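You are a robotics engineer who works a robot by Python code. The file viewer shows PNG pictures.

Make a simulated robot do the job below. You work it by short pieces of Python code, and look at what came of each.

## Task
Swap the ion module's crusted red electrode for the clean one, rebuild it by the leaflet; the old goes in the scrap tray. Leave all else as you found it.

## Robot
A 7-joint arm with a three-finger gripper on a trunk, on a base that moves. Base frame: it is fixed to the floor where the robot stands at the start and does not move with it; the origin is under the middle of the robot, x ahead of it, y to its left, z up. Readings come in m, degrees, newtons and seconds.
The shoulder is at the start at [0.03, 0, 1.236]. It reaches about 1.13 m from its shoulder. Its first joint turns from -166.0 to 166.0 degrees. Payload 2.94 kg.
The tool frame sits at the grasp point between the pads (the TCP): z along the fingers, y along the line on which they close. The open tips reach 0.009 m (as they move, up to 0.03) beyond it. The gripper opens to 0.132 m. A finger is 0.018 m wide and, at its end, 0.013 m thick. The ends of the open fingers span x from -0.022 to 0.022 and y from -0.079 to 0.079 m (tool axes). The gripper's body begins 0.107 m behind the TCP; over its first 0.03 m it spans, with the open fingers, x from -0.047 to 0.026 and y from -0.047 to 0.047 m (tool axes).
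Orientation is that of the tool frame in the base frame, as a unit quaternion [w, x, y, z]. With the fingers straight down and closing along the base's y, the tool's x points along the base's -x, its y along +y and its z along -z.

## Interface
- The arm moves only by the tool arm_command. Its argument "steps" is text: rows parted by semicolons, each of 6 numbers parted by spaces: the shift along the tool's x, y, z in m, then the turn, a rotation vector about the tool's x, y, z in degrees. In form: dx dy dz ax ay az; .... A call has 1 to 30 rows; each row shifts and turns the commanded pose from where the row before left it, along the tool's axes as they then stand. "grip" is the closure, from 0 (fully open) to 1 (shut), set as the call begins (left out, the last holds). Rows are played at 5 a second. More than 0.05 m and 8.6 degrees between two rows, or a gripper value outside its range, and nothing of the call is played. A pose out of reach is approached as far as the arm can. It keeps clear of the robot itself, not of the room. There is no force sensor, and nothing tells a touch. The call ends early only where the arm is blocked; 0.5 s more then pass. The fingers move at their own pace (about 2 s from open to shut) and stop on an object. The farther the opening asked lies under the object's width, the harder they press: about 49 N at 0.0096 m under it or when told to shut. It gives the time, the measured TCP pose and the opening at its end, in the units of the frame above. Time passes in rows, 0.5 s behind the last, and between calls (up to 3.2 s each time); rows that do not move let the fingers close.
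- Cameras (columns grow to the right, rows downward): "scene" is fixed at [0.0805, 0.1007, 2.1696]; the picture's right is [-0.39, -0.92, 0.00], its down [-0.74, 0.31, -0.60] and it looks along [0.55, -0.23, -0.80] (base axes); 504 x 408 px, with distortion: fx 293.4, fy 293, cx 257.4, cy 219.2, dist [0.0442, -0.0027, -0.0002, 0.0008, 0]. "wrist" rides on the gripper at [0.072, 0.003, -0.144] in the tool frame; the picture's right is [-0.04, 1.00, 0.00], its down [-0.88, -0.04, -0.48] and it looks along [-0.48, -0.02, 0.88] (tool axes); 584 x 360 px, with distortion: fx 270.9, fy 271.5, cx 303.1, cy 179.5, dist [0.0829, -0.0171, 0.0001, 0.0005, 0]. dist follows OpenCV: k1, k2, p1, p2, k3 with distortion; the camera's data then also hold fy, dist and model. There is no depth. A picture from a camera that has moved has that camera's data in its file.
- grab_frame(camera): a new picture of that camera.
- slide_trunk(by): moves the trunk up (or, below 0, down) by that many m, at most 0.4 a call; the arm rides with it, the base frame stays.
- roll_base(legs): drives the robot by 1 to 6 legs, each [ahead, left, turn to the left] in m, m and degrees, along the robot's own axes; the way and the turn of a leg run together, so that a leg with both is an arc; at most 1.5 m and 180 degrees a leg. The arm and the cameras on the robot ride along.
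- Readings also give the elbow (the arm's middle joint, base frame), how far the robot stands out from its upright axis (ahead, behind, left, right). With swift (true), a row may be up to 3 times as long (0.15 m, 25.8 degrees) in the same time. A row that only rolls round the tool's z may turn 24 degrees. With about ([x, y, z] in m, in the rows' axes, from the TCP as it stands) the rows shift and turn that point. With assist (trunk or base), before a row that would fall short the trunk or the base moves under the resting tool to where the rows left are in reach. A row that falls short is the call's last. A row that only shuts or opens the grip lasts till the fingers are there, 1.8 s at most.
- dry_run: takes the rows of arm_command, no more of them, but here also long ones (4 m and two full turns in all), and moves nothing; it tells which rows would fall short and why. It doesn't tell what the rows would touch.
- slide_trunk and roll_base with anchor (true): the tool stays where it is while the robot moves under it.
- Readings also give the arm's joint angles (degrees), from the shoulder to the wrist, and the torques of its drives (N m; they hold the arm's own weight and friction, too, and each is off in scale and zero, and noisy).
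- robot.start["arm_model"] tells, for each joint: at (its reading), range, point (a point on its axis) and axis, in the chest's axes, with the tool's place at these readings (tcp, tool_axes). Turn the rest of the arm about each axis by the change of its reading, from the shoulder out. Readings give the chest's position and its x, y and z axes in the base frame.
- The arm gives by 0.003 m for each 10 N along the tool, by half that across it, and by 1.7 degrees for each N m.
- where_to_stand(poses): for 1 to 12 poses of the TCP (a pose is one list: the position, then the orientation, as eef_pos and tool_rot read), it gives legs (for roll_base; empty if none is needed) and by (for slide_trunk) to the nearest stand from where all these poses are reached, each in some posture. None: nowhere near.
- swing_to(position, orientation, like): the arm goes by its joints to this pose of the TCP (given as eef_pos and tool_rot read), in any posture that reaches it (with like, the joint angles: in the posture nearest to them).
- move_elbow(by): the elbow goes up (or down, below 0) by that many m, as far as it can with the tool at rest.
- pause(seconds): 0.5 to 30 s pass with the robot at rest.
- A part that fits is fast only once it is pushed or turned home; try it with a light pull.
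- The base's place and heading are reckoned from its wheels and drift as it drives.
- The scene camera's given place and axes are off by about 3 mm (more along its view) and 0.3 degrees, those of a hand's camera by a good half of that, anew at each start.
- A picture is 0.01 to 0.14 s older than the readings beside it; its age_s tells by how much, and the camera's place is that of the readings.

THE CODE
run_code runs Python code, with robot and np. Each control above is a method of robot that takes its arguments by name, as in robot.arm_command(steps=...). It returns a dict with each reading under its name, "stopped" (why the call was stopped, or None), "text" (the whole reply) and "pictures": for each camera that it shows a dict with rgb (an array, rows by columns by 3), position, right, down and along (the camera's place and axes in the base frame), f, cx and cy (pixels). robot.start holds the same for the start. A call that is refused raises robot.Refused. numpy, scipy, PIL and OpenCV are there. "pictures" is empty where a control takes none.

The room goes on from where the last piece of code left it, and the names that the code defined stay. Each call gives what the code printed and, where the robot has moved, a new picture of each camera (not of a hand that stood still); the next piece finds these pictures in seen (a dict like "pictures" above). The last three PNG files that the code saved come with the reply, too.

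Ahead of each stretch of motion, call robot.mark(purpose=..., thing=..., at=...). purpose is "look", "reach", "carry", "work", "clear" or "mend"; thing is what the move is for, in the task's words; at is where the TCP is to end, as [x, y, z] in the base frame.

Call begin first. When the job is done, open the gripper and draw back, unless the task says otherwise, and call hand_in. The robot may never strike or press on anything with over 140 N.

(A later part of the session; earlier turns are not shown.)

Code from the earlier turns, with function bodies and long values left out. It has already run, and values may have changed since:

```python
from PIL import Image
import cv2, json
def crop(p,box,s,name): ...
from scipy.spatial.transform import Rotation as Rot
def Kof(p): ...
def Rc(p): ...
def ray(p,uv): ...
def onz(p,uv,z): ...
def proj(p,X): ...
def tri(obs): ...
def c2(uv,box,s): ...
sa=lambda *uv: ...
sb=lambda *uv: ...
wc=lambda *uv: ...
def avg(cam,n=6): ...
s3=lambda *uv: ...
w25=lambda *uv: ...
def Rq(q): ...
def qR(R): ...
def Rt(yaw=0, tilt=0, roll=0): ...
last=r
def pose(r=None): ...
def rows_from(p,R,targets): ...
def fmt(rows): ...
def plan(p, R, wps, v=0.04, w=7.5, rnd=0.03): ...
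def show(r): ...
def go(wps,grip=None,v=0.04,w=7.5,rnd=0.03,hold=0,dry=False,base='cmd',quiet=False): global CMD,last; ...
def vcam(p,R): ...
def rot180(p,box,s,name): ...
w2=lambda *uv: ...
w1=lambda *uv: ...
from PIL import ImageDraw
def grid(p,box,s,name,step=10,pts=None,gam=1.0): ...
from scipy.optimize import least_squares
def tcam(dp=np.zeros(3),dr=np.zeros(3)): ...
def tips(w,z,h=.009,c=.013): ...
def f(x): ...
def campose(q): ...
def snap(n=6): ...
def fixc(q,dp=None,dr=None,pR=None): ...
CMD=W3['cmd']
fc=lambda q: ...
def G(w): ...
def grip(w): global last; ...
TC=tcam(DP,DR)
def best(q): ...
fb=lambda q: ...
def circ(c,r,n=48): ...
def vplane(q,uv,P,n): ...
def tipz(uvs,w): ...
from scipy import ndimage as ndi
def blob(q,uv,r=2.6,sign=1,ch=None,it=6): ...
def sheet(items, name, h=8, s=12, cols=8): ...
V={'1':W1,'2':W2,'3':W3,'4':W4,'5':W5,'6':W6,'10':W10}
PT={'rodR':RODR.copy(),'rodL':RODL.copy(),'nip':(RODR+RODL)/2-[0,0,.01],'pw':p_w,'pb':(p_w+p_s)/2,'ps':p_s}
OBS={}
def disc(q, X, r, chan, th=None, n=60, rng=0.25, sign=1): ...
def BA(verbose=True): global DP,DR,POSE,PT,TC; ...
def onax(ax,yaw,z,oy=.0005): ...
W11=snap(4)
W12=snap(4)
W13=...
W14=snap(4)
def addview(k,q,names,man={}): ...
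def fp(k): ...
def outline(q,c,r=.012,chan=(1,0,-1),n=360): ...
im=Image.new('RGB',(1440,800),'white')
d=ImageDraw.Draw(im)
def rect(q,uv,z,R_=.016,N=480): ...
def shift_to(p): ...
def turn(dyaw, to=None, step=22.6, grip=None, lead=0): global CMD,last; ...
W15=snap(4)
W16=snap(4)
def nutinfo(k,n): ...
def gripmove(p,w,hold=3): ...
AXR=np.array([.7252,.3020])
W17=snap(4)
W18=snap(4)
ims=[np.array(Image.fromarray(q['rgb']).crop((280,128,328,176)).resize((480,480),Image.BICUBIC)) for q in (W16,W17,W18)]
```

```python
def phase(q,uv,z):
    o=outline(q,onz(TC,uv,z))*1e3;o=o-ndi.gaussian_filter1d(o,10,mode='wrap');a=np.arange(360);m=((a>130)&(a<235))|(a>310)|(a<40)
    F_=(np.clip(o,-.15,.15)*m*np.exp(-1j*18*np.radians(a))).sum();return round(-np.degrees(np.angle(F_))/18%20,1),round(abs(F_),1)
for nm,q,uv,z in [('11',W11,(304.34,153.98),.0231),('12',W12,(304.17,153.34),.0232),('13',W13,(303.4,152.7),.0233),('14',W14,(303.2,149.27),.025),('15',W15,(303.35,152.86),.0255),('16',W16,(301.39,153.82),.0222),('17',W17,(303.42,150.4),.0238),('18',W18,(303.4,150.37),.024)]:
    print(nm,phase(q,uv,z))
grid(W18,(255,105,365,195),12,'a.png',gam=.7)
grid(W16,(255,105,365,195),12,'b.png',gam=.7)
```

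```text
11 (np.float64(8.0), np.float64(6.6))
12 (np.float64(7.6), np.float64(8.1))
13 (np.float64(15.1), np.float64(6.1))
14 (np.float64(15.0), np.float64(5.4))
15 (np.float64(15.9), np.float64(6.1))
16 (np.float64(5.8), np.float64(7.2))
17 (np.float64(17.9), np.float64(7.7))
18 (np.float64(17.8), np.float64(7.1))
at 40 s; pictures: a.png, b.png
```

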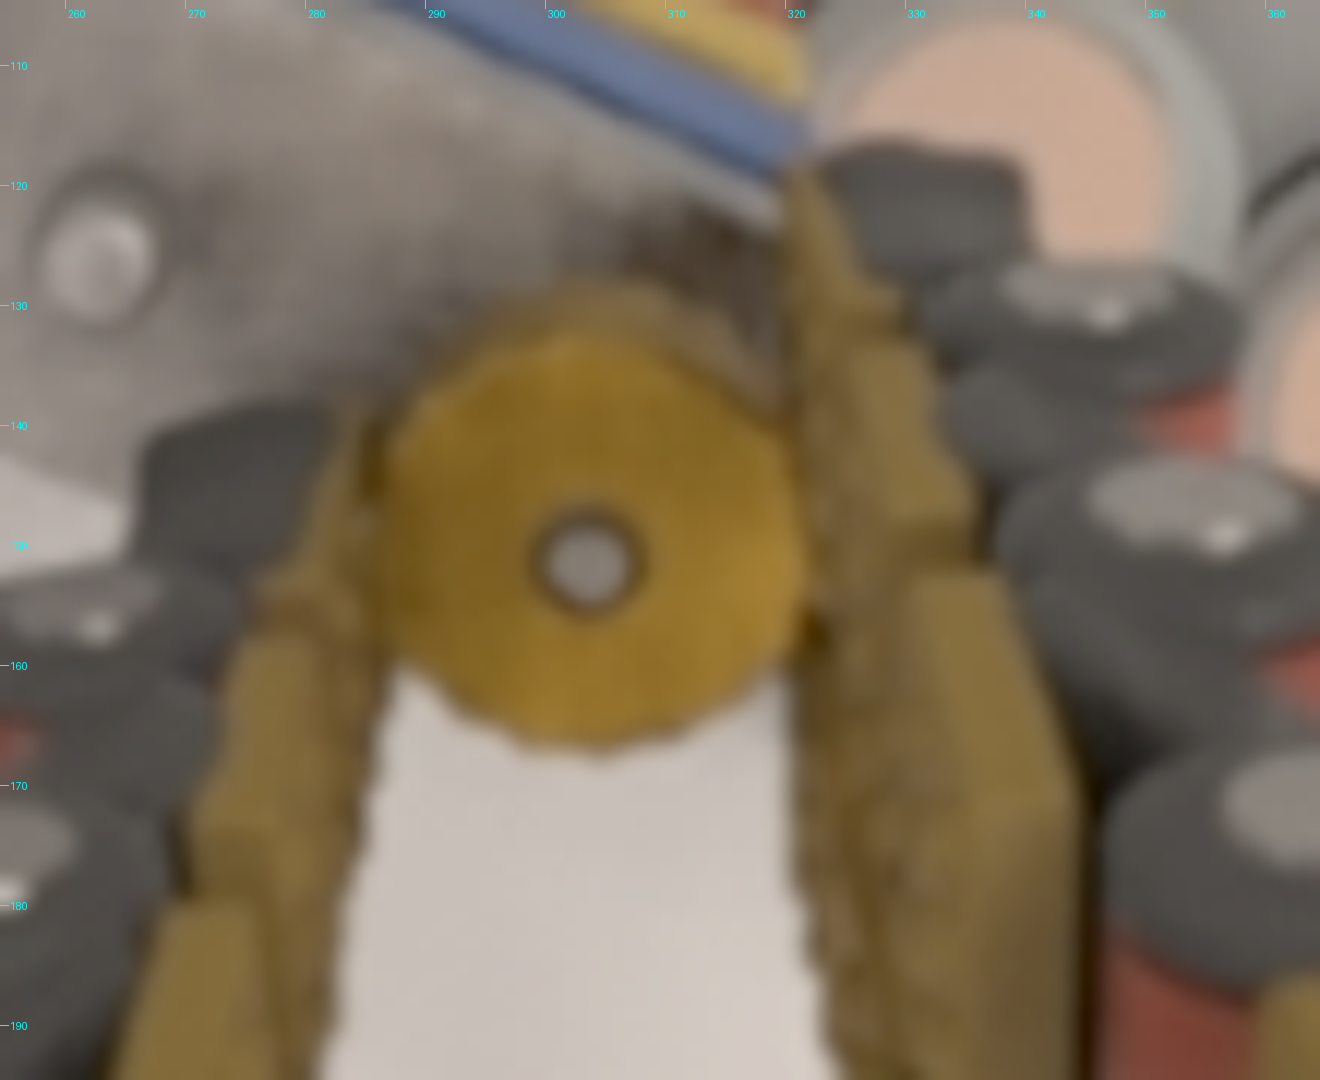

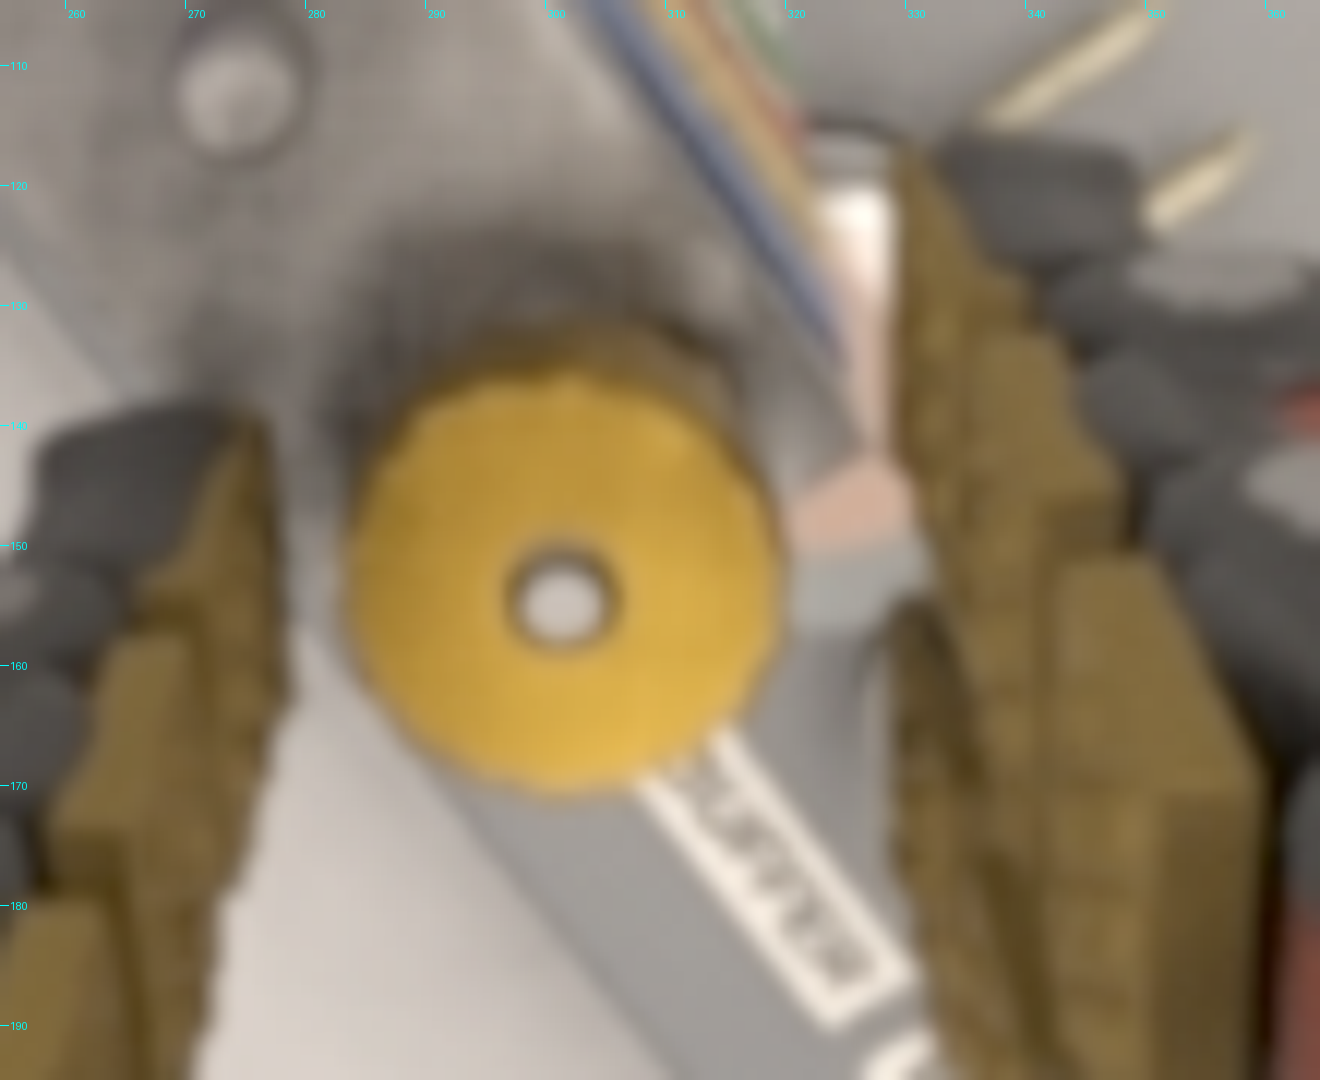

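```python
go([(CMD[0]+[-.0016,-.0013,.0008],CMD[1])])
W19=snap(4)
its=addview('19',W19,['rodR','rodL','pb','pw'])
BA(False)
for k in('19',):nutinfo(k,'rodR');print(np.round((POSE[k][0]-V[k]['cmd'][0])*1e3,1))
grid(W19,(255,105,365,195),12,'a.png',gam=.7)
```

```text
t 40.8 pos [0.7234, 0.3, 1.0921] w 0.0231 stop None J [-42.8, 20.7, 25.4, 79.3, 0.4, 54.4, -165.6] tq [1.58, -23.98, -23.81, -13.02, -0.78, 0.11, 0.01]
 err mm [-0.2 -0.7 -2.5] deg [0.16 0.28 0.41]
 snap 16 camTCP [0.7233 0.2981 1.092 ] -cmd [-0.3 -2.6 -2.6] rot [0.14 0.24 0.47]
19 rodR [303.4901 150.3921] r 12.06 nut top - rod top -1.56 rod in tool [ 1.7852  0.3136 22.6207]
[ 0.1 -0.4 -1.9]
at 41 s; pictures: scene, wrist, a.png
```

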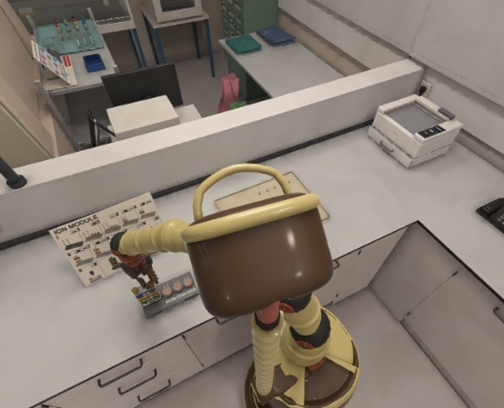

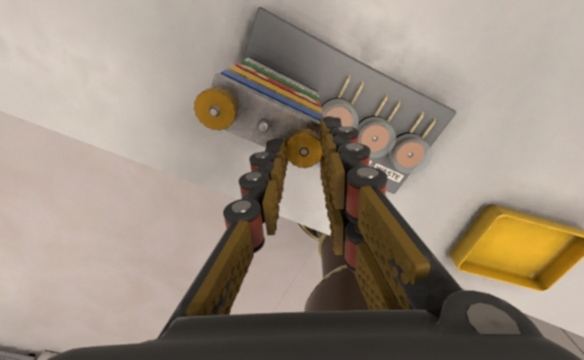

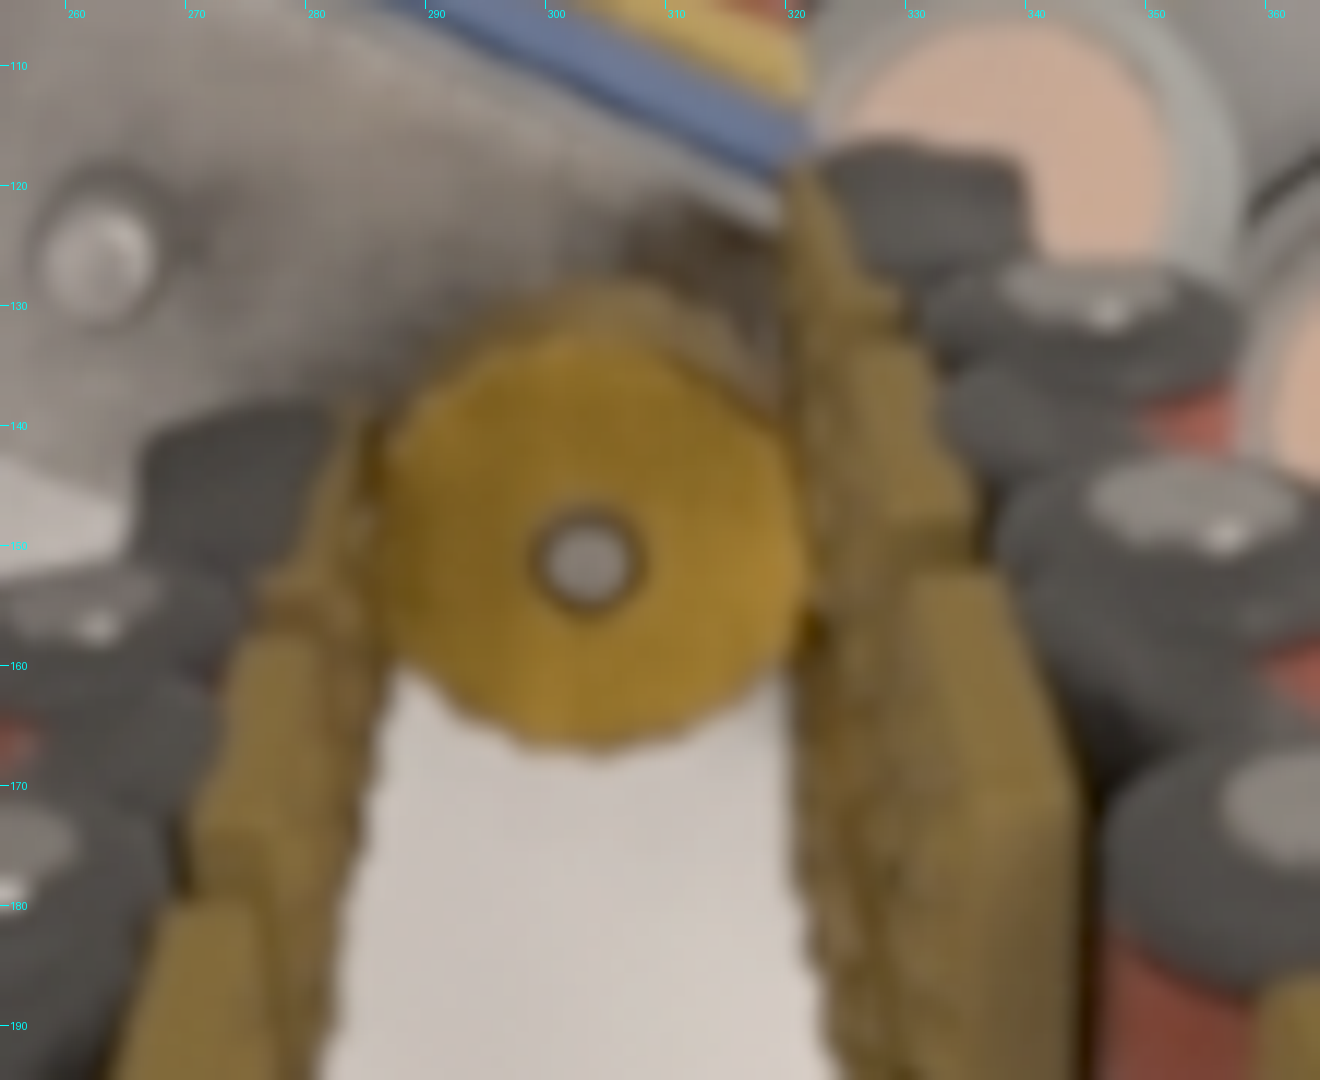

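```python
AXR=np.array([.7253,.3018])
turn(-330,np.r_[AXR,1.0897],grip=G(.034),lead=3)
W20=snap(4)
its=addview('20',W20,['rodR','rodL']);BA(False);nutinfo('20','rodR');print(np.round((POSE['20'][0]-CMD[0])*1e3,1))
def nutph(q,z=.022,uv0=(303.3,153)):
    o=dict(TC);o['rgb']=q['rgb'];o.pop('pose',None)
    uv,r_,X=disc(o,onz(TC,uv0,z),.012,[1,0,-1],rng=.2)
    rt=blob(q,uv+[0,.8],r=3.2,ch=[0,.3,.7])
    print('  nut',uv,'r',round(r_*1e3,2),'tool',X*1e3,'rodtop-nut px',rt-uv,'phase',phase(q,uv,z))
nutph(W20)
grip(0)
W21=snap(4);nutph(W21)
turn(45,CMD[0]+[0,0,.0001],step=9)
W22=snap(4);nutph(W22)
turn(45,CMD[0]+[0,0,.0001],step=22.6)
W23=snap(4);nutph(W23)
```

```text
t 45.5 pos [0.7247, 0.3002, 1.089] w 0.0337 stop None J [-42.9, 20.9, 25.7, 78.8, -0.1, 54.3, 165.4] tq [0.43, -22.08, -20.66, -10.91, 0.05, 0.07, -0.04]
 err mm [-0.6 -1.6 -0.7] deg [-0.06  0.1  -0.31]
 snap 17 camTCP [0.7248 0.2993 1.0904] -cmd [-0.5 -2.5  0.7] rot [-0.21  0.06 -0.32]
20 rodR [302.4496 154.3948] r 12.09 nut top - rod top -1.22 rod in tool [ 0.5021 -0.4639 19.3975]
[ 0.2 -1.3 -0.2]
  nut [302.4188 154.4194] r 12.06 tool [-0.1042 -0.489  22.    ] rodtop-nut px [-0.0668  0.7941] phase (np.float64(7.4), np.float64(7.2))
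t 46.7 pos [0.7231, 0.3021, 1.09] w 0.0236 stop None J [-42.8, 20.9, 25.7, 78.8, 0.2, 54.2, 164.8] tq [2.44, -21.19, -21.13, -11.89, -0.69, -0.42, -0.04]
 snap 18 camTCP [0.7259 0.2997 1.0897] -cmd [ 0.6 -2.1  0. ] rot [0.   0.02 0.14]
  nut [304.3404 153.8415] r 12.13 tool [ 0.2459  0.788  22.    ] rodtop-nut px [0.153  1.1851] phase (np.float64(8.0), np.float64(9.1))
t 48.2 pos [0.7243, 0.3006, 1.0905] w 0.0233 stop None J [-42.8, 21.9, 23.8, 80.0, 0.1, 54.1, 119.7] tq [1.19, -23.23, -21.54, -13.14, -0.13, -0.65, -0.11]
 err mm [-1.  -1.2  0.7] deg [-0.09  0.07  0.25]
 snap 19 camTCP [0.7246 0.2996 1.0903] -cmd [-0.7 -2.2  0.5] rot [-0.16  0.12  0.36]
  nut [304.3801 154.572 ] r 12.08 tool [-0.2718  0.7912 22.    ] rodtop-nut px [0.0701 0.4873] phase (np.float64(8.2), np.float64(6.0))
t 49.1 pos [0.7272, 0.3007, 1.0926] w 0.0233 stop None J [-43.0, 21.7, 23.9, 80.0, -0.5, 53.8, 75.2] tq [-4.9, -20.78, -19.3, -10.6, 1.79, 0.71, 0.01]
 err mm [ 1.9 -1.1  2.7] deg [ 0.   -0.47  0.34]
 snap 20 camTCP [0.7271 0.2985 1.0915] -cmd [ 1.8 -3.3  1.6] rot [-0.11 -0.51  0.31]
  nut [303.623  151.4561] r 11.98 tool [ 1.9438  0.3944 22.    ] rodtop-nut px [0.1394 0.4493] phase (np.float64(2.1), np.float64(7.4))
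at 49 s; pictures: scene, wrist
```

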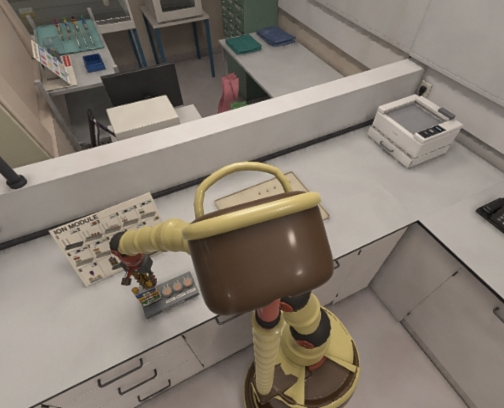

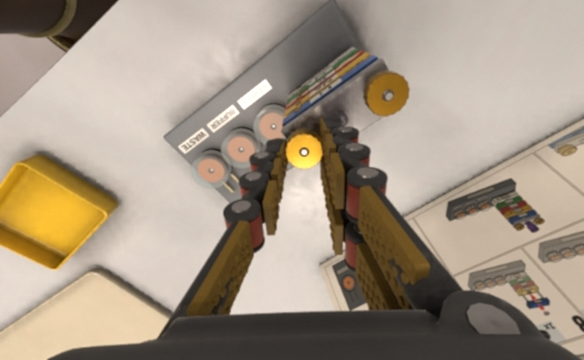

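```python
its=addview('22',W22,['rodR','rodL'])+addview('23',W23,['rodR','rodL','pw','pb']);BA(False)
for k in('22','23'):nutinfo(k,'rodR');print(POSE[k][0],np.round((POSE[k][0]-V[k]['cmd'][0])*1e3,1))
grid(W23,(255,80,385,190),10,'a.png',gam=.7,pts=proj(fp('23'),circ(np.r_[PT['nip'][:2],1.060],.0035,16)))
def nipv(k,box):
    c=(PT['rodR']+PT['rodL'])/2
    pts=np.r_[proj(fp(k),circ([c[0],c[1],1.061],.0035,12)),proj(fp(k),circ([c[0],c[1],1.053],.0035,24))]
    grid(V[k],box,22,'t.png',pts=pts,gam=.7);return np.array(Image.open('t.png'))
Image.fromarray(np.hstack([nipv('11',(267,100,289,124)),nipv('15',(252,117,274,141)),nipv('10',(270,86,292,110))])).save('b.png')
```

```text
22 rodR [304.3702 154.5858] r 12.15 nut top - rod top -0.82 rod in tool [ 0.2081  0.8872 20.0138]
[0.7245 0.3007 1.0901] [-0.8 -1.1  0.3]
23 rodR [303.6045 151.4557] r 12.15 nut top - rod top -0.59 rod in tool [ 1.9761  0.3433 21.3082]
[0.7267 0.2999 1.0914] [ 1.4 -1.9  1.5]
at 49 s; pictures: a.png, t.png, b.png
```

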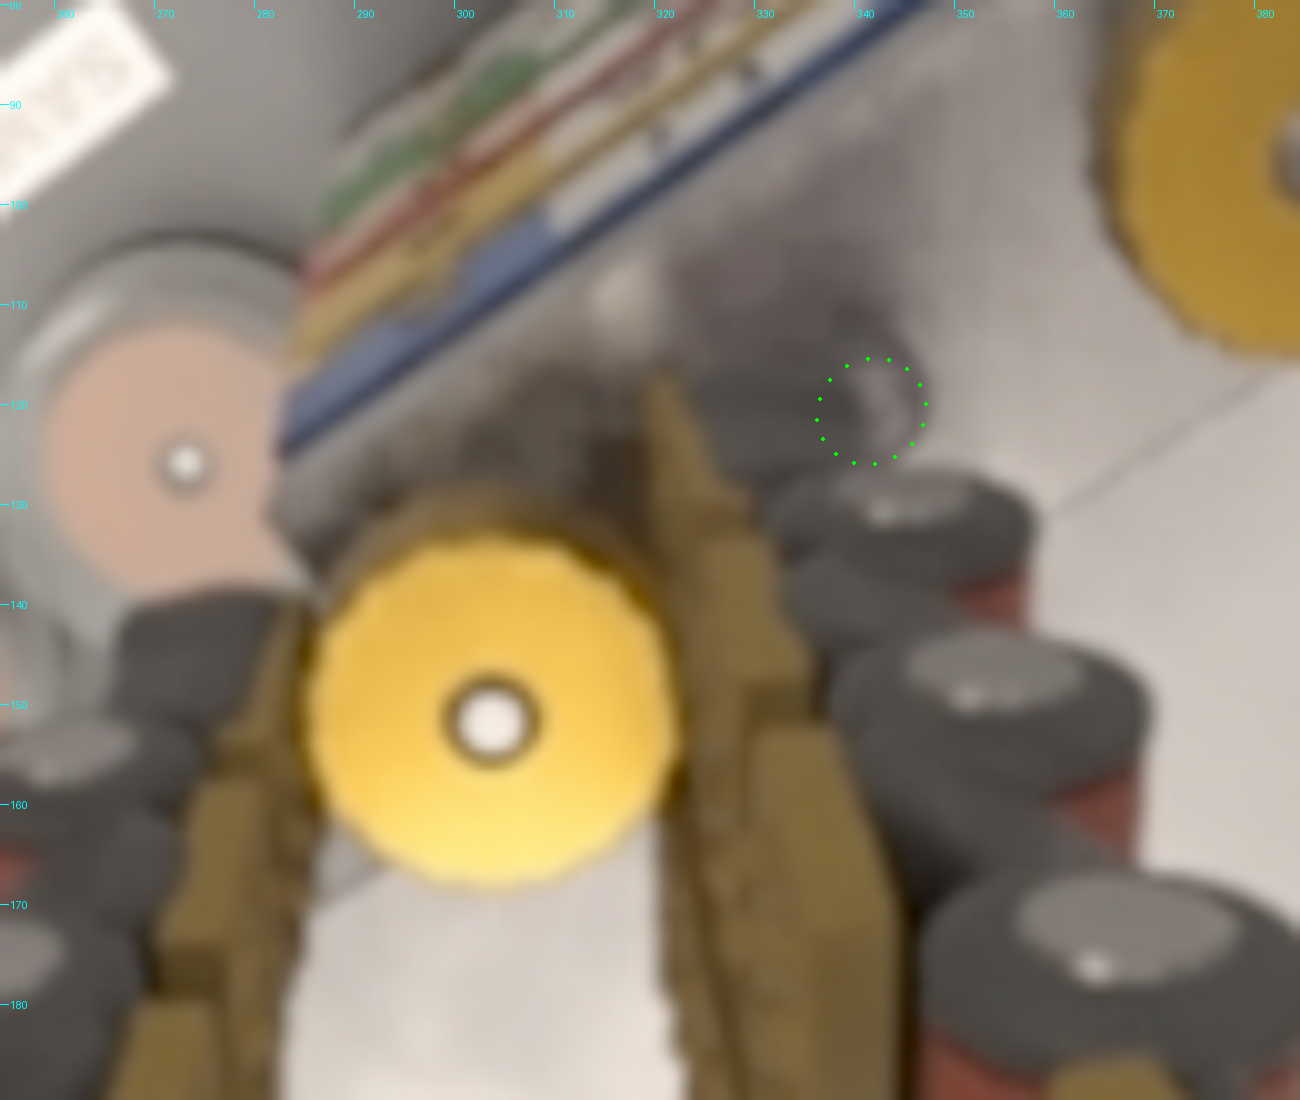

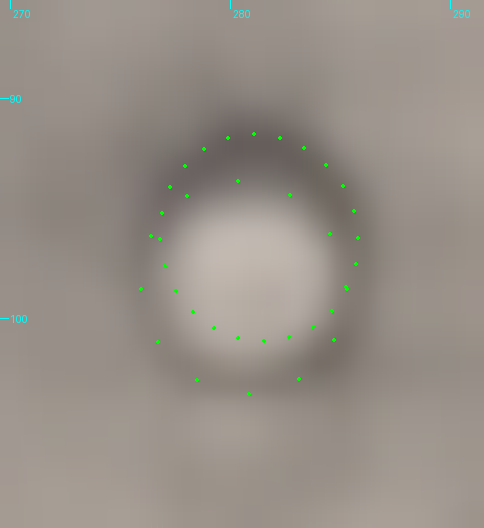

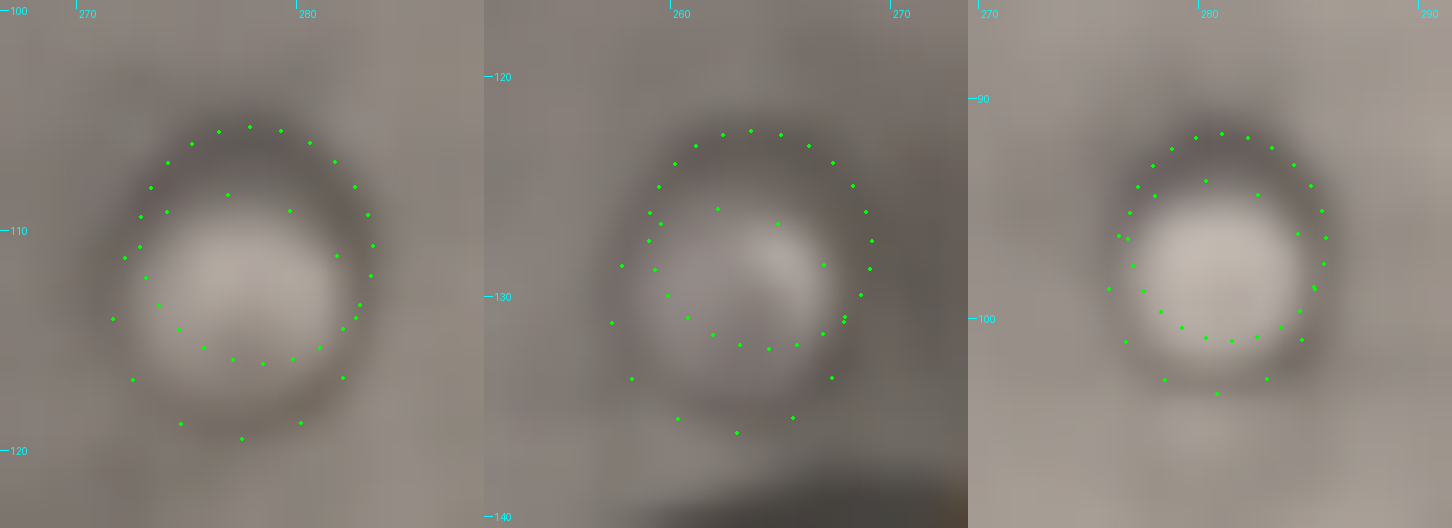

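```python
robot.mark(purpose="mend",thing="right nut",at=[*AXR,1.0928])
AXR=np.array([.7255,.3021])
last=robot.arm_command(steps=fmt([np.zeros(6)]*2+rows_from(*CMD,[(np.r_[AXR,1.0928],CMD[1])])),grip=G(.03));CMD=(np.r_[AXR,1.0928],CMD[1]);show(last)
W24=snap(4);nutph(W24,.0235)
robot.mark(purpose="work",thing="right nut",at=[*AXR,1.096])
grip(0)
turn(240,np.r_[AXR,1.0958])
W25=snap(4);nutph(W25,.0235)
its=addview('25',W25,['rodR','rodL','pw','pb']);BA(False)
nutinfo('25','rodR');print(POSE['25'][0],np.round((POSE['25'][0]-CMD[0])*1e3,1))
grid(W25,(255,105,365,195),12,'a.png',gam=.7)
```

```text
t 50.4 pos [0.7248, 0.3017, 1.0934] w 0.0299 stop None J [-42.8, 21.8, 23.7, 79.8, 0.2, 54.4, 74.6] tq [-0.12, -22.01, -20.48, -10.73, -0.06, 0.06, -0.01]
 snap 21 camTCP [0.7256 0.2991 1.0929] -cmd [ 0.1 -3.   0.1] rot [0.   0.1  0.32]
  nut [303.3631 153.2447] r 12.02 tool [ 0.0541  0.0989 23.5   ] rodtop-nut px [-0.0439  0.3438] phase (np.float64(1.5), np.float64(7.2))
t 51.6 pos [0.7244, 0.3016, 1.0935] w 0.0234 stop None J [-42.8, 21.7, 23.7, 79.9, 0.2, 54.4, 74.7] tq [0.04, -21.88, -20.09, -10.47, 0.04, 0.38, -0.06]
t 54.4 pos [0.7239, 0.3008, 1.0944] w 0.0234 stop None J [-42.9, 21.0, 24.3, 80.0, 0.1, 54.2, -165.5] tq [2.52, -24.68, -23.24, -11.94, -0.77, 0.75, -0.04]
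 err mm [-1.6 -1.3 -1.4] deg [0.11 0.03 0.52]
 snap 22 camTCP [0.7249 0.299  1.0944] -cmd [-0.6 -3.1 -1.4] rot [ 0.16 -0.08  0.51]
  nut [303.7613 152.6277] r 11.93 tool [ 0.4799  0.3813 23.5   ] rodtop-nut px [0.1544 0.7272] phase (np.float64(1.6), np.float64(6.6))
25 rodR [303.7152 152.6037] r 12.21 nut top - rod top -1.11 rod in tool [-0.3502  0.3853 24.4051]
[0.7253 0.3016 1.0946] [-0.2 -0.5 -1.2]
at 54 s; pictures: scene, wrist, a.png
```

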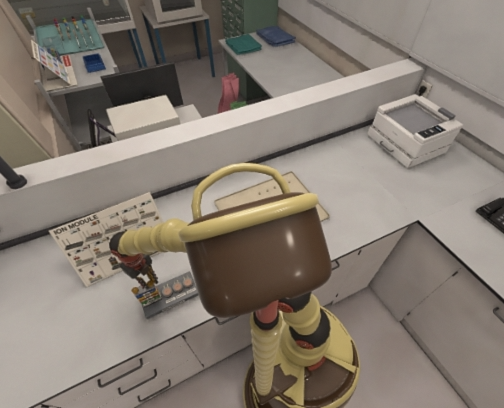

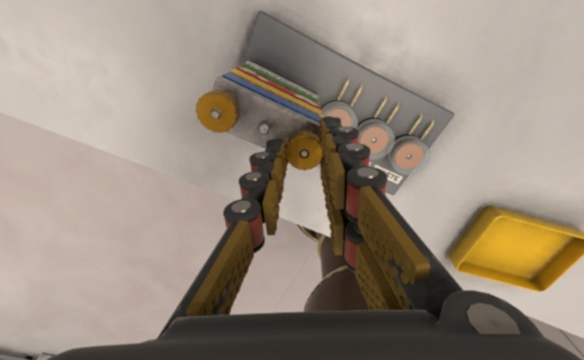

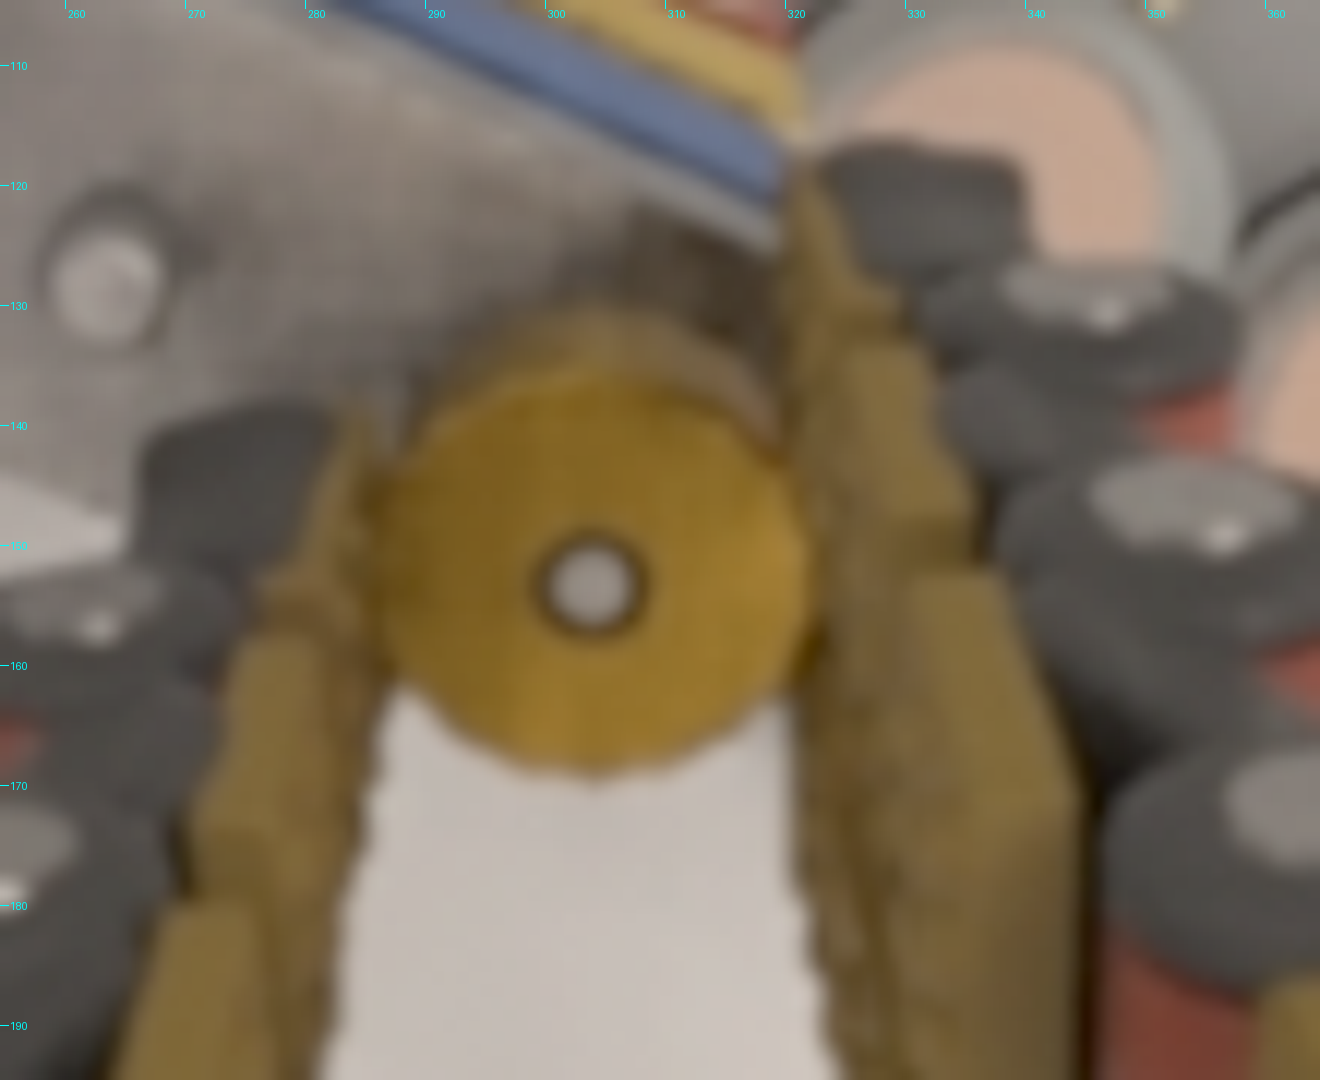

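```python
go([(CMD[0]+[-.0003,-.0004,.0025],CMD[1])])
W26=snap(4);nutph(W26,.0235)
grid(W26,(255,105,365,195),12,'a.png',gam=.7)
```

```text
t 54.7 pos [0.7239, 0.3008, 1.0944] w 0.0234 stop None J [-42.9, 20.9, 24.3, 80.1, 0.1, 54.2, -165.5] tq [1.92, -26.05, -24.87, -12.94, -0.74, 1.24, -0.1]
 err mm [-1.3 -0.9 -3.9] deg [0.11 0.03 0.52]
 snap 23 camTCP [0.7249 0.2991 1.0944] -cmd [-0.3 -2.6 -3.9] rot [ 0.15 -0.07  0.53]
  nut [303.7344 152.5816] r 11.95 tool [ 0.5171  0.3365 23.5   ] rodtop-nut px [0.2201 0.8145] phase (np.float64(0.5), np.float64(6.9))
at 55 s; pictures: scene, wrist, a.png
```

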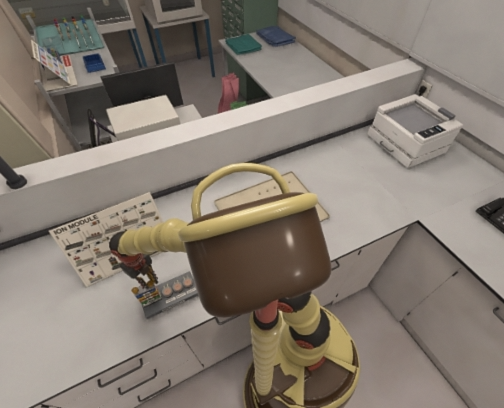

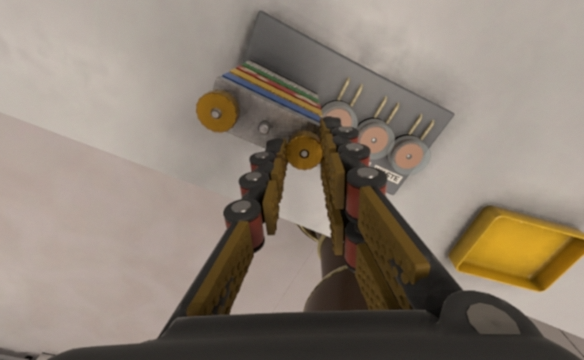

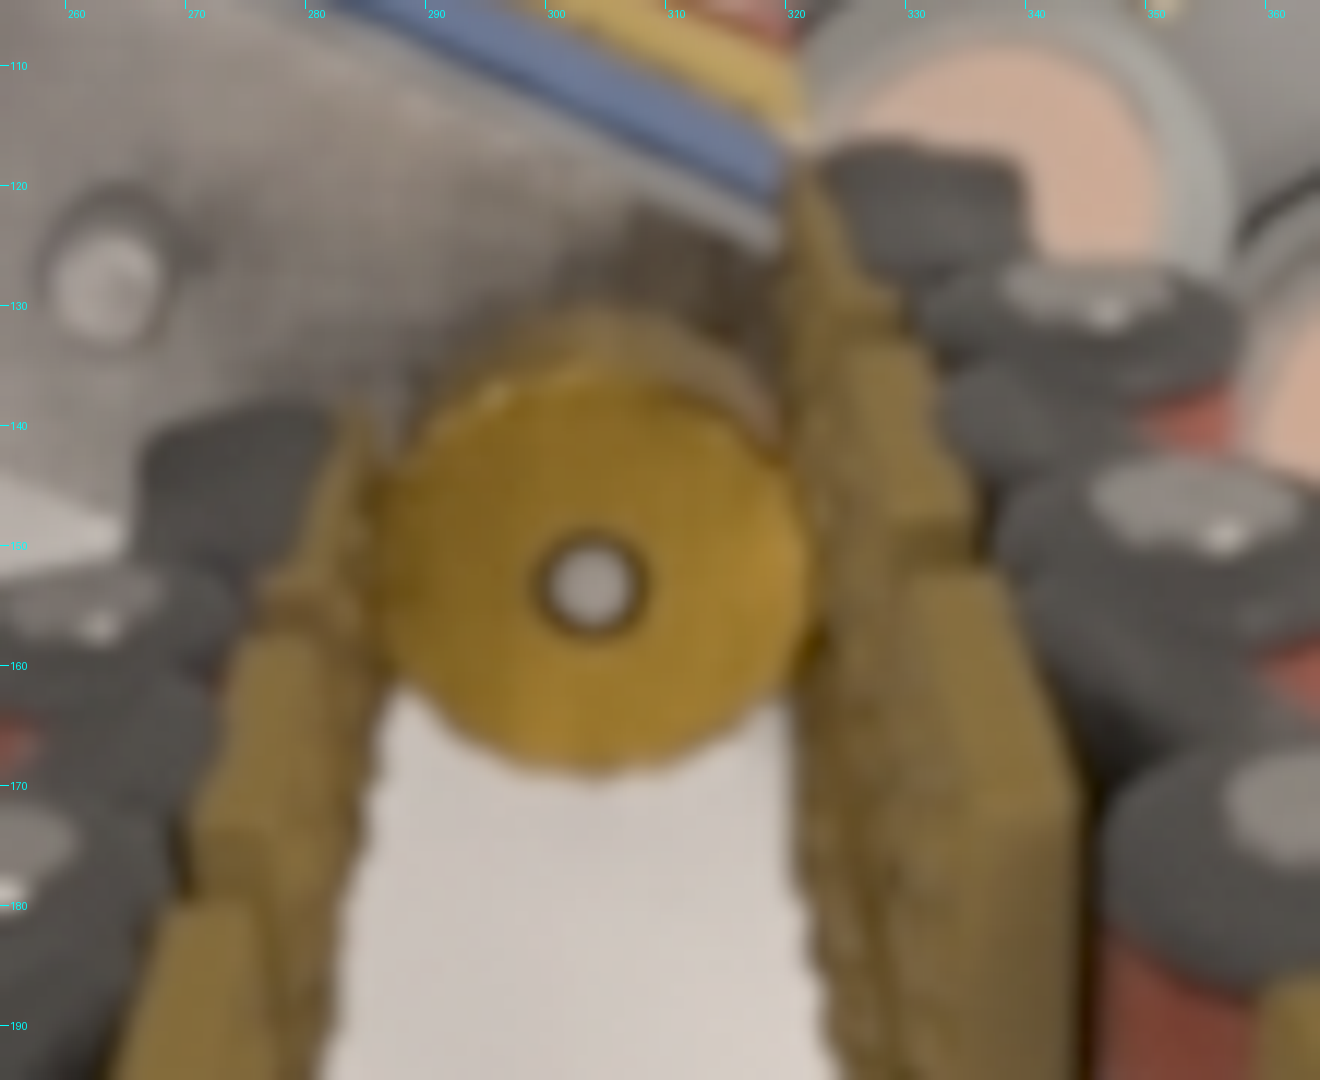

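```python
def play(tg,grip=None,hold=0):
    global last,CMD
    kw={} if grip is None else {'grip':float(grip)}
    last=robot.arm_command(steps=fmt(rows_from(*CMD,tg)+[np.zeros(6)]*hold),**kw)
    CMD=tg[-1];show(last)
    q,Q=pose();print(' err mm',np.round((q-CMD[0])*1e3,1),'deg',np.round(np.degrees(Rot.from_matrix(Q@CMD[1].T).as_rotvec()),2))
    if last['stopped']:print(last['text'])
def arc(p,R,dyaw,to,step=22.6):
    n=int(np.ceil(abs(dyaw)/step));to=np.array(to,float)
    return [(p+(to-p)*(i+1)/n,R@Rot.from_euler('z',-dyaw*(i+1)/n,degrees=True).as_matrix()) for i in range(n)]
def rewind(dyaw,p,w=.032):
    p=np.array(p,float);R=CMD[1]
    play([(p,R)]*3+arc(p,R,dyaw,p),grip=G(w))
AXR=np.array([.7253,.3020])
rewind(-330,np.r_[AXR,1.0928])
W27=snap(4);nutph(W27,.0235)
its=addview('27',W27,['rodR','rodL']);BA(False);nutinfo('27','rodR')
grip(0)
turn(330,np.r_[AXR,1.0962])
W28=snap(4);nutph(W28,.0235)
its=addview('28',W28,['rodR','rodL','pw','pb']);BA(False)
nutinfo('28','rodR');print(POSE['28'][0],np.round((POSE['28'][0]-CMD[0])*1e3,1))
grid(W28,(255,105,365,195),12,'a.png',gam=.7)
```

```text
t 58.9 pos [0.7239, 0.3009, 1.0932] w 0.0321 stop None J [-42.9, 21.2, 24.7, 79.3, -0.1, 54.5, 165.2] tq [0.69, -21.97, -20.39, -10.75, 0.03, 0.07, -0.06]
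 err mm [-1.4 -1.1  0.4] deg [ 0.12 -0.2   0.01]
 snap 24 camTCP [0.7254 0.2998 1.0931] -cmd [ 0.1 -2.2  0.3] rot [-0.1  -0.12  0.13]
  nut [302.4322 153.1236] r 11.9 tool [ 0.1723 -0.5399 23.5   ] rodtop-nut px [-0.0421  0.2989] phase (np.float64(11.5), np.float64(8.3))
27 rodR [302.4439 153.1495] r 12.07 nut top - rod top -0.63 rod in tool [ 0.0791 -0.4509 23.0504]
t 60.1 pos [0.7246, 0.3009, 1.093] w 0.023 stop None J [-42.9, 21.3, 24.6, 79.2, 0.1, 54.6, 165.1] tq [2.86, -21.88, -21.01, -11.4, -0.8, 0.13, -0.06]
t 63.5 pos [0.7251, 0.302, 1.0945] w 0.023 stop None J [-42.9, 20.7, 25.1, 79.1, 0.0, 54.6, -165.2] tq [2.82, -23.58, -22.35, -11.31, -0.74, 1.27, -0.05]
 err mm [-0.2  0.  -1.7] deg [ 0.03 -0.11  0.27]
 snap 25 camTCP [0.7248 0.3011 1.0943] -cmd [-0.5 -0.9 -1.9] rot [-0.07 -0.03  0.32]
  nut [304.5635 153.5207] r 11.79 tool [-0.1718  0.869  23.5   ] rodtop-nut px [ 0.0065 -0.1559] phase (np.float64(11.1), np.float64(9.4))
28 rodR [304.6463 153.5615] r 12.09 nut top - rod top 0.52 rod in tool [-0.497   0.8158 24.7145]
[0.7251 0.3021 1.0949] [-0.2  0.1 -1.3]
at 64 s; pictures: scene, wrist, a.png
```

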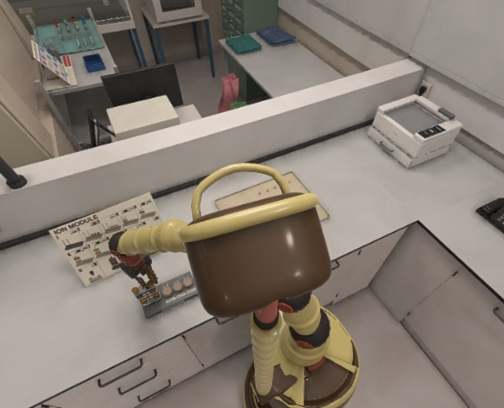

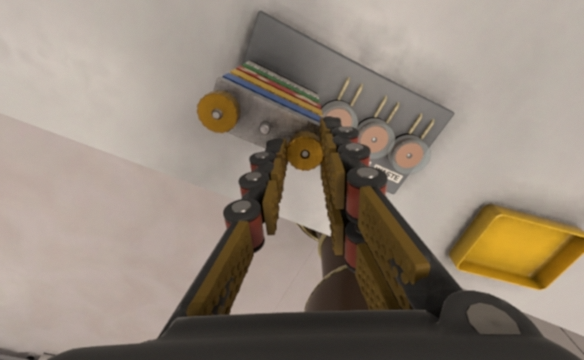

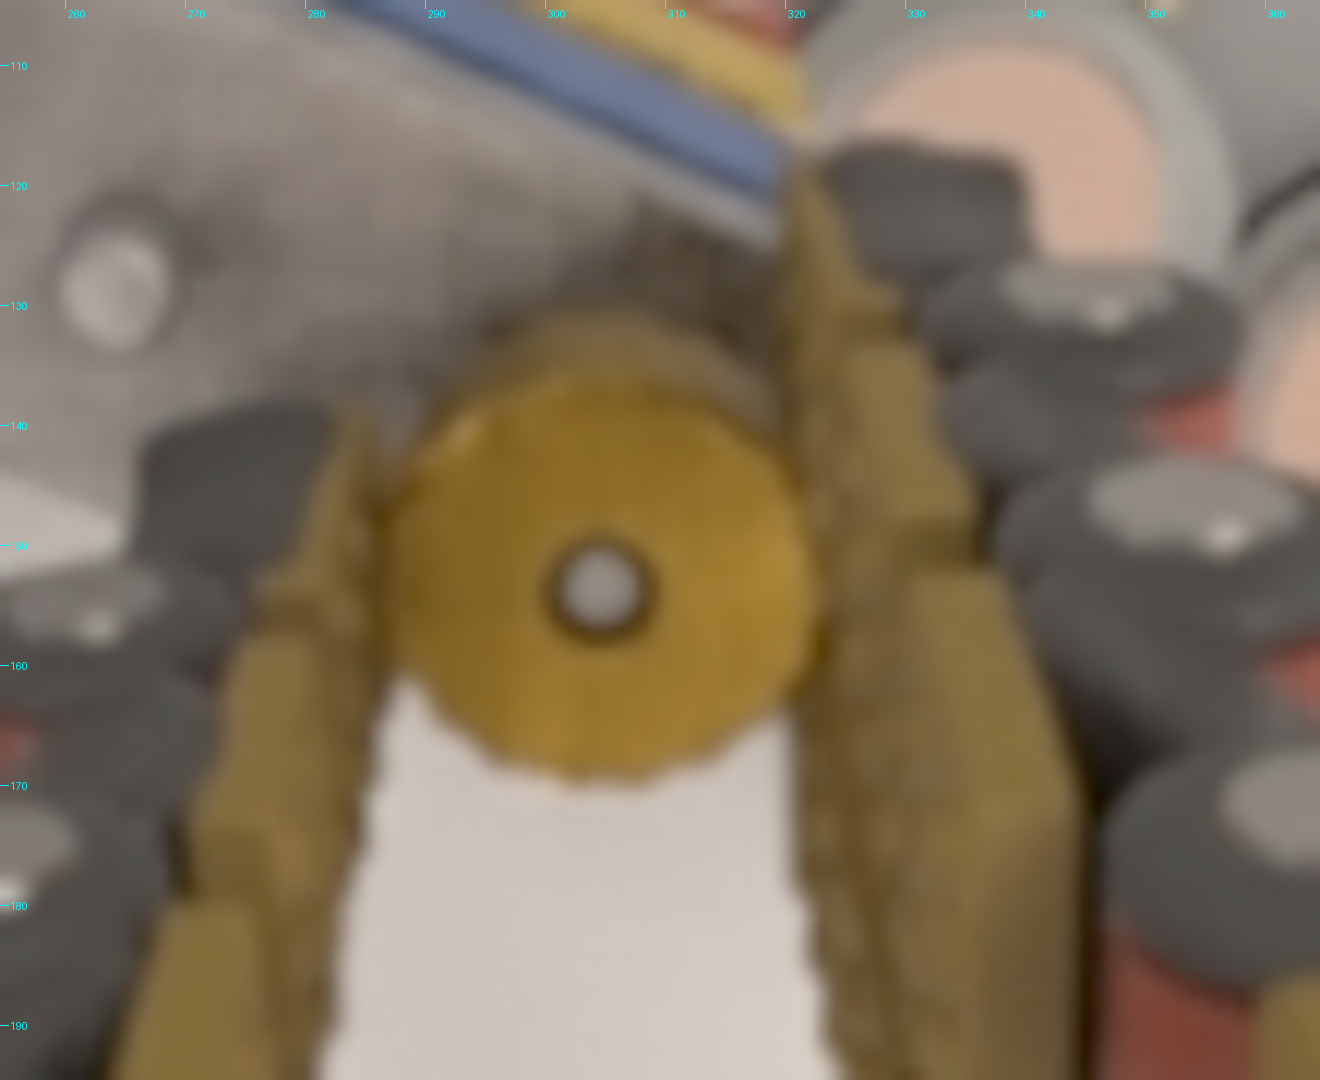

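```python
def yaw_of(R): return np.degrees(np.arctan2(-R[0,1],R[1,1]))
def arc_ax(ax,y0,y1,z0,z1,oy=.0006,step=23.8,zs=None):
    n=int(np.ceil(abs(y1-y0)/step))
    return [onax(ax,y0+(y1-y0)*(i+1)/n,z0+(z1-z0)*(i+1)/n+(0 if zs is None else zs(n-1-i)),oy) for i in range(n)]
def locate(q,names,prior=None,man={}):
    # pose of the tool from the module's known points, with the readings as a prior
    p0,R0=best(q) if prior is None else prior;ob={}
    Fq=fixc(q,pR=(p0,R0));Fq.pop('pose',None)
    for n in names:
        if n in man: ob[n]=np.array(man[n],float)
        elif n in('pw','pb','ps'): ob[n]=disc(Fq,PT[n],.0155,[1,0,-1])[0]
        else: ob[n]=blob(q,proj(Fq,PT[n])[0],r=3.2,ch=[0,.3,.7])
    un=lambda x:(p0+x[:3],Rot.from_rotvec(x[3:]).as_matrix()@R0)
    f=lambda x:np.r_[(proj(fixc(q,pR=un(x)),[PT[n] for n in ob])-np.array(list(ob.values()))).ravel()/.25,x[:3]/.001,x[3:]/.0018]
    s_=least_squares(f,np.zeros(6),x_scale=1e-3,loss='soft_l1',f_scale=2)
    q['true']=un(s_.x);F_=fixc(q,pR=q['true']);F_.pop('pose',None);q['F']=F_
    q['res']=dict(zip(ob,(s_.fun[:2*len(ob)].reshape(-1,2)*.25).round(1).tolist()))
    return F_
def nuth(q,n,h0):
    F_=q['F'];uv,r_,X=disc(F_,PT[n]+[0,0,h0],.012,[1,0,-1],rng=.2)
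    o,d=ray(F_,uv);t=np.dot(PT[n][:2]-o[:2],d[:2])/np.dot(d[:2],d[:2]);return (o+d*t-PT[n])[2],uv,r_
AXR=np.array([.7252,.3022]);Y0,Y1=-119.5,213.5
h=.0005;yaw=212;turnsR=3.57
for it in range(3):
    zg=max(1.0928,1.0702+h+.0200)
    play([onax(AXR,yaw,zg,.0006)]*3+arc_ax(AXR,yaw,Y0,zg,zg),grip=G(.032))
    grip(0)
    play(arc_ax(AXR,Y0,Y1,zg,zg+.0009,zs=lambda k:max(0,.003-.0008*k)));yaw=Y1;turnsR+=333/360
    q=snap(4);locate(q,['rodL','pw','pb']);dz=q['true'][0][2]-CMD[0][2]
    h2,uv,r_=nuth(q,'rodR',h+.001);print('turns',round(turnsR,2),'dz',round(dz*1e3,1),'nut h',round(h2*1e3,2),uv,q['res'])
    free=dz>-.001;h=h+.000925
    if free: print('FREE?');break
grid(q,(255,105,365,195),12,'a.png',gam=.7)
```

```text
t 67.4 pos [0.7246, 0.3021, 1.0932] w 0.0319 stop None J [-42.9, 20.6, 25.5, 79.0, 0.1, 54.3, 166.7] tq [0.1, -21.93, -20.48, -10.88, -0.01, 0.06, -0.13]
 err mm [-0.1 -0.4  0.4] deg [ 0.16 -0.04 -0.09]
t 68.5 pos [0.7246, 0.3011, 1.0936] w 0.0231 stop None J [-42.9, 20.6, 25.5, 78.9, 0.0, 54.3, 166.7] tq [-0.29, -21.76, -19.85, -10.15, 0.34, 0.77, -0.03]
t 72.2 pos [0.7241, 0.3031, 1.0998] w 0.0231 stop None J [-43.0, 21.3, 23.4, 80.2, -0.1, 54.5, -166.3] tq [-0.67, -21.09, -19.7, -10.32, 0.09, 0.6, -0.06]
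 err mm [-0.8  0.4  3.1] deg [ 0.18 -0.19  0.22]
 snap 26 camTCP [0.7237 0.3008 1.0994] -cmd [-1.2 -1.9  2.7] rot [ 0.11 -0.16  0.15]
turns 4.5 dz 1.8 nut h 6.43 [303.973 154.671] {'rodL': [-0.0, 0.0], 'pw': [-0.0, 0.0], 'pb': [0.1, -0.1]}
FREE?
at 72 s; pictures: scene, wrist, a.png
```

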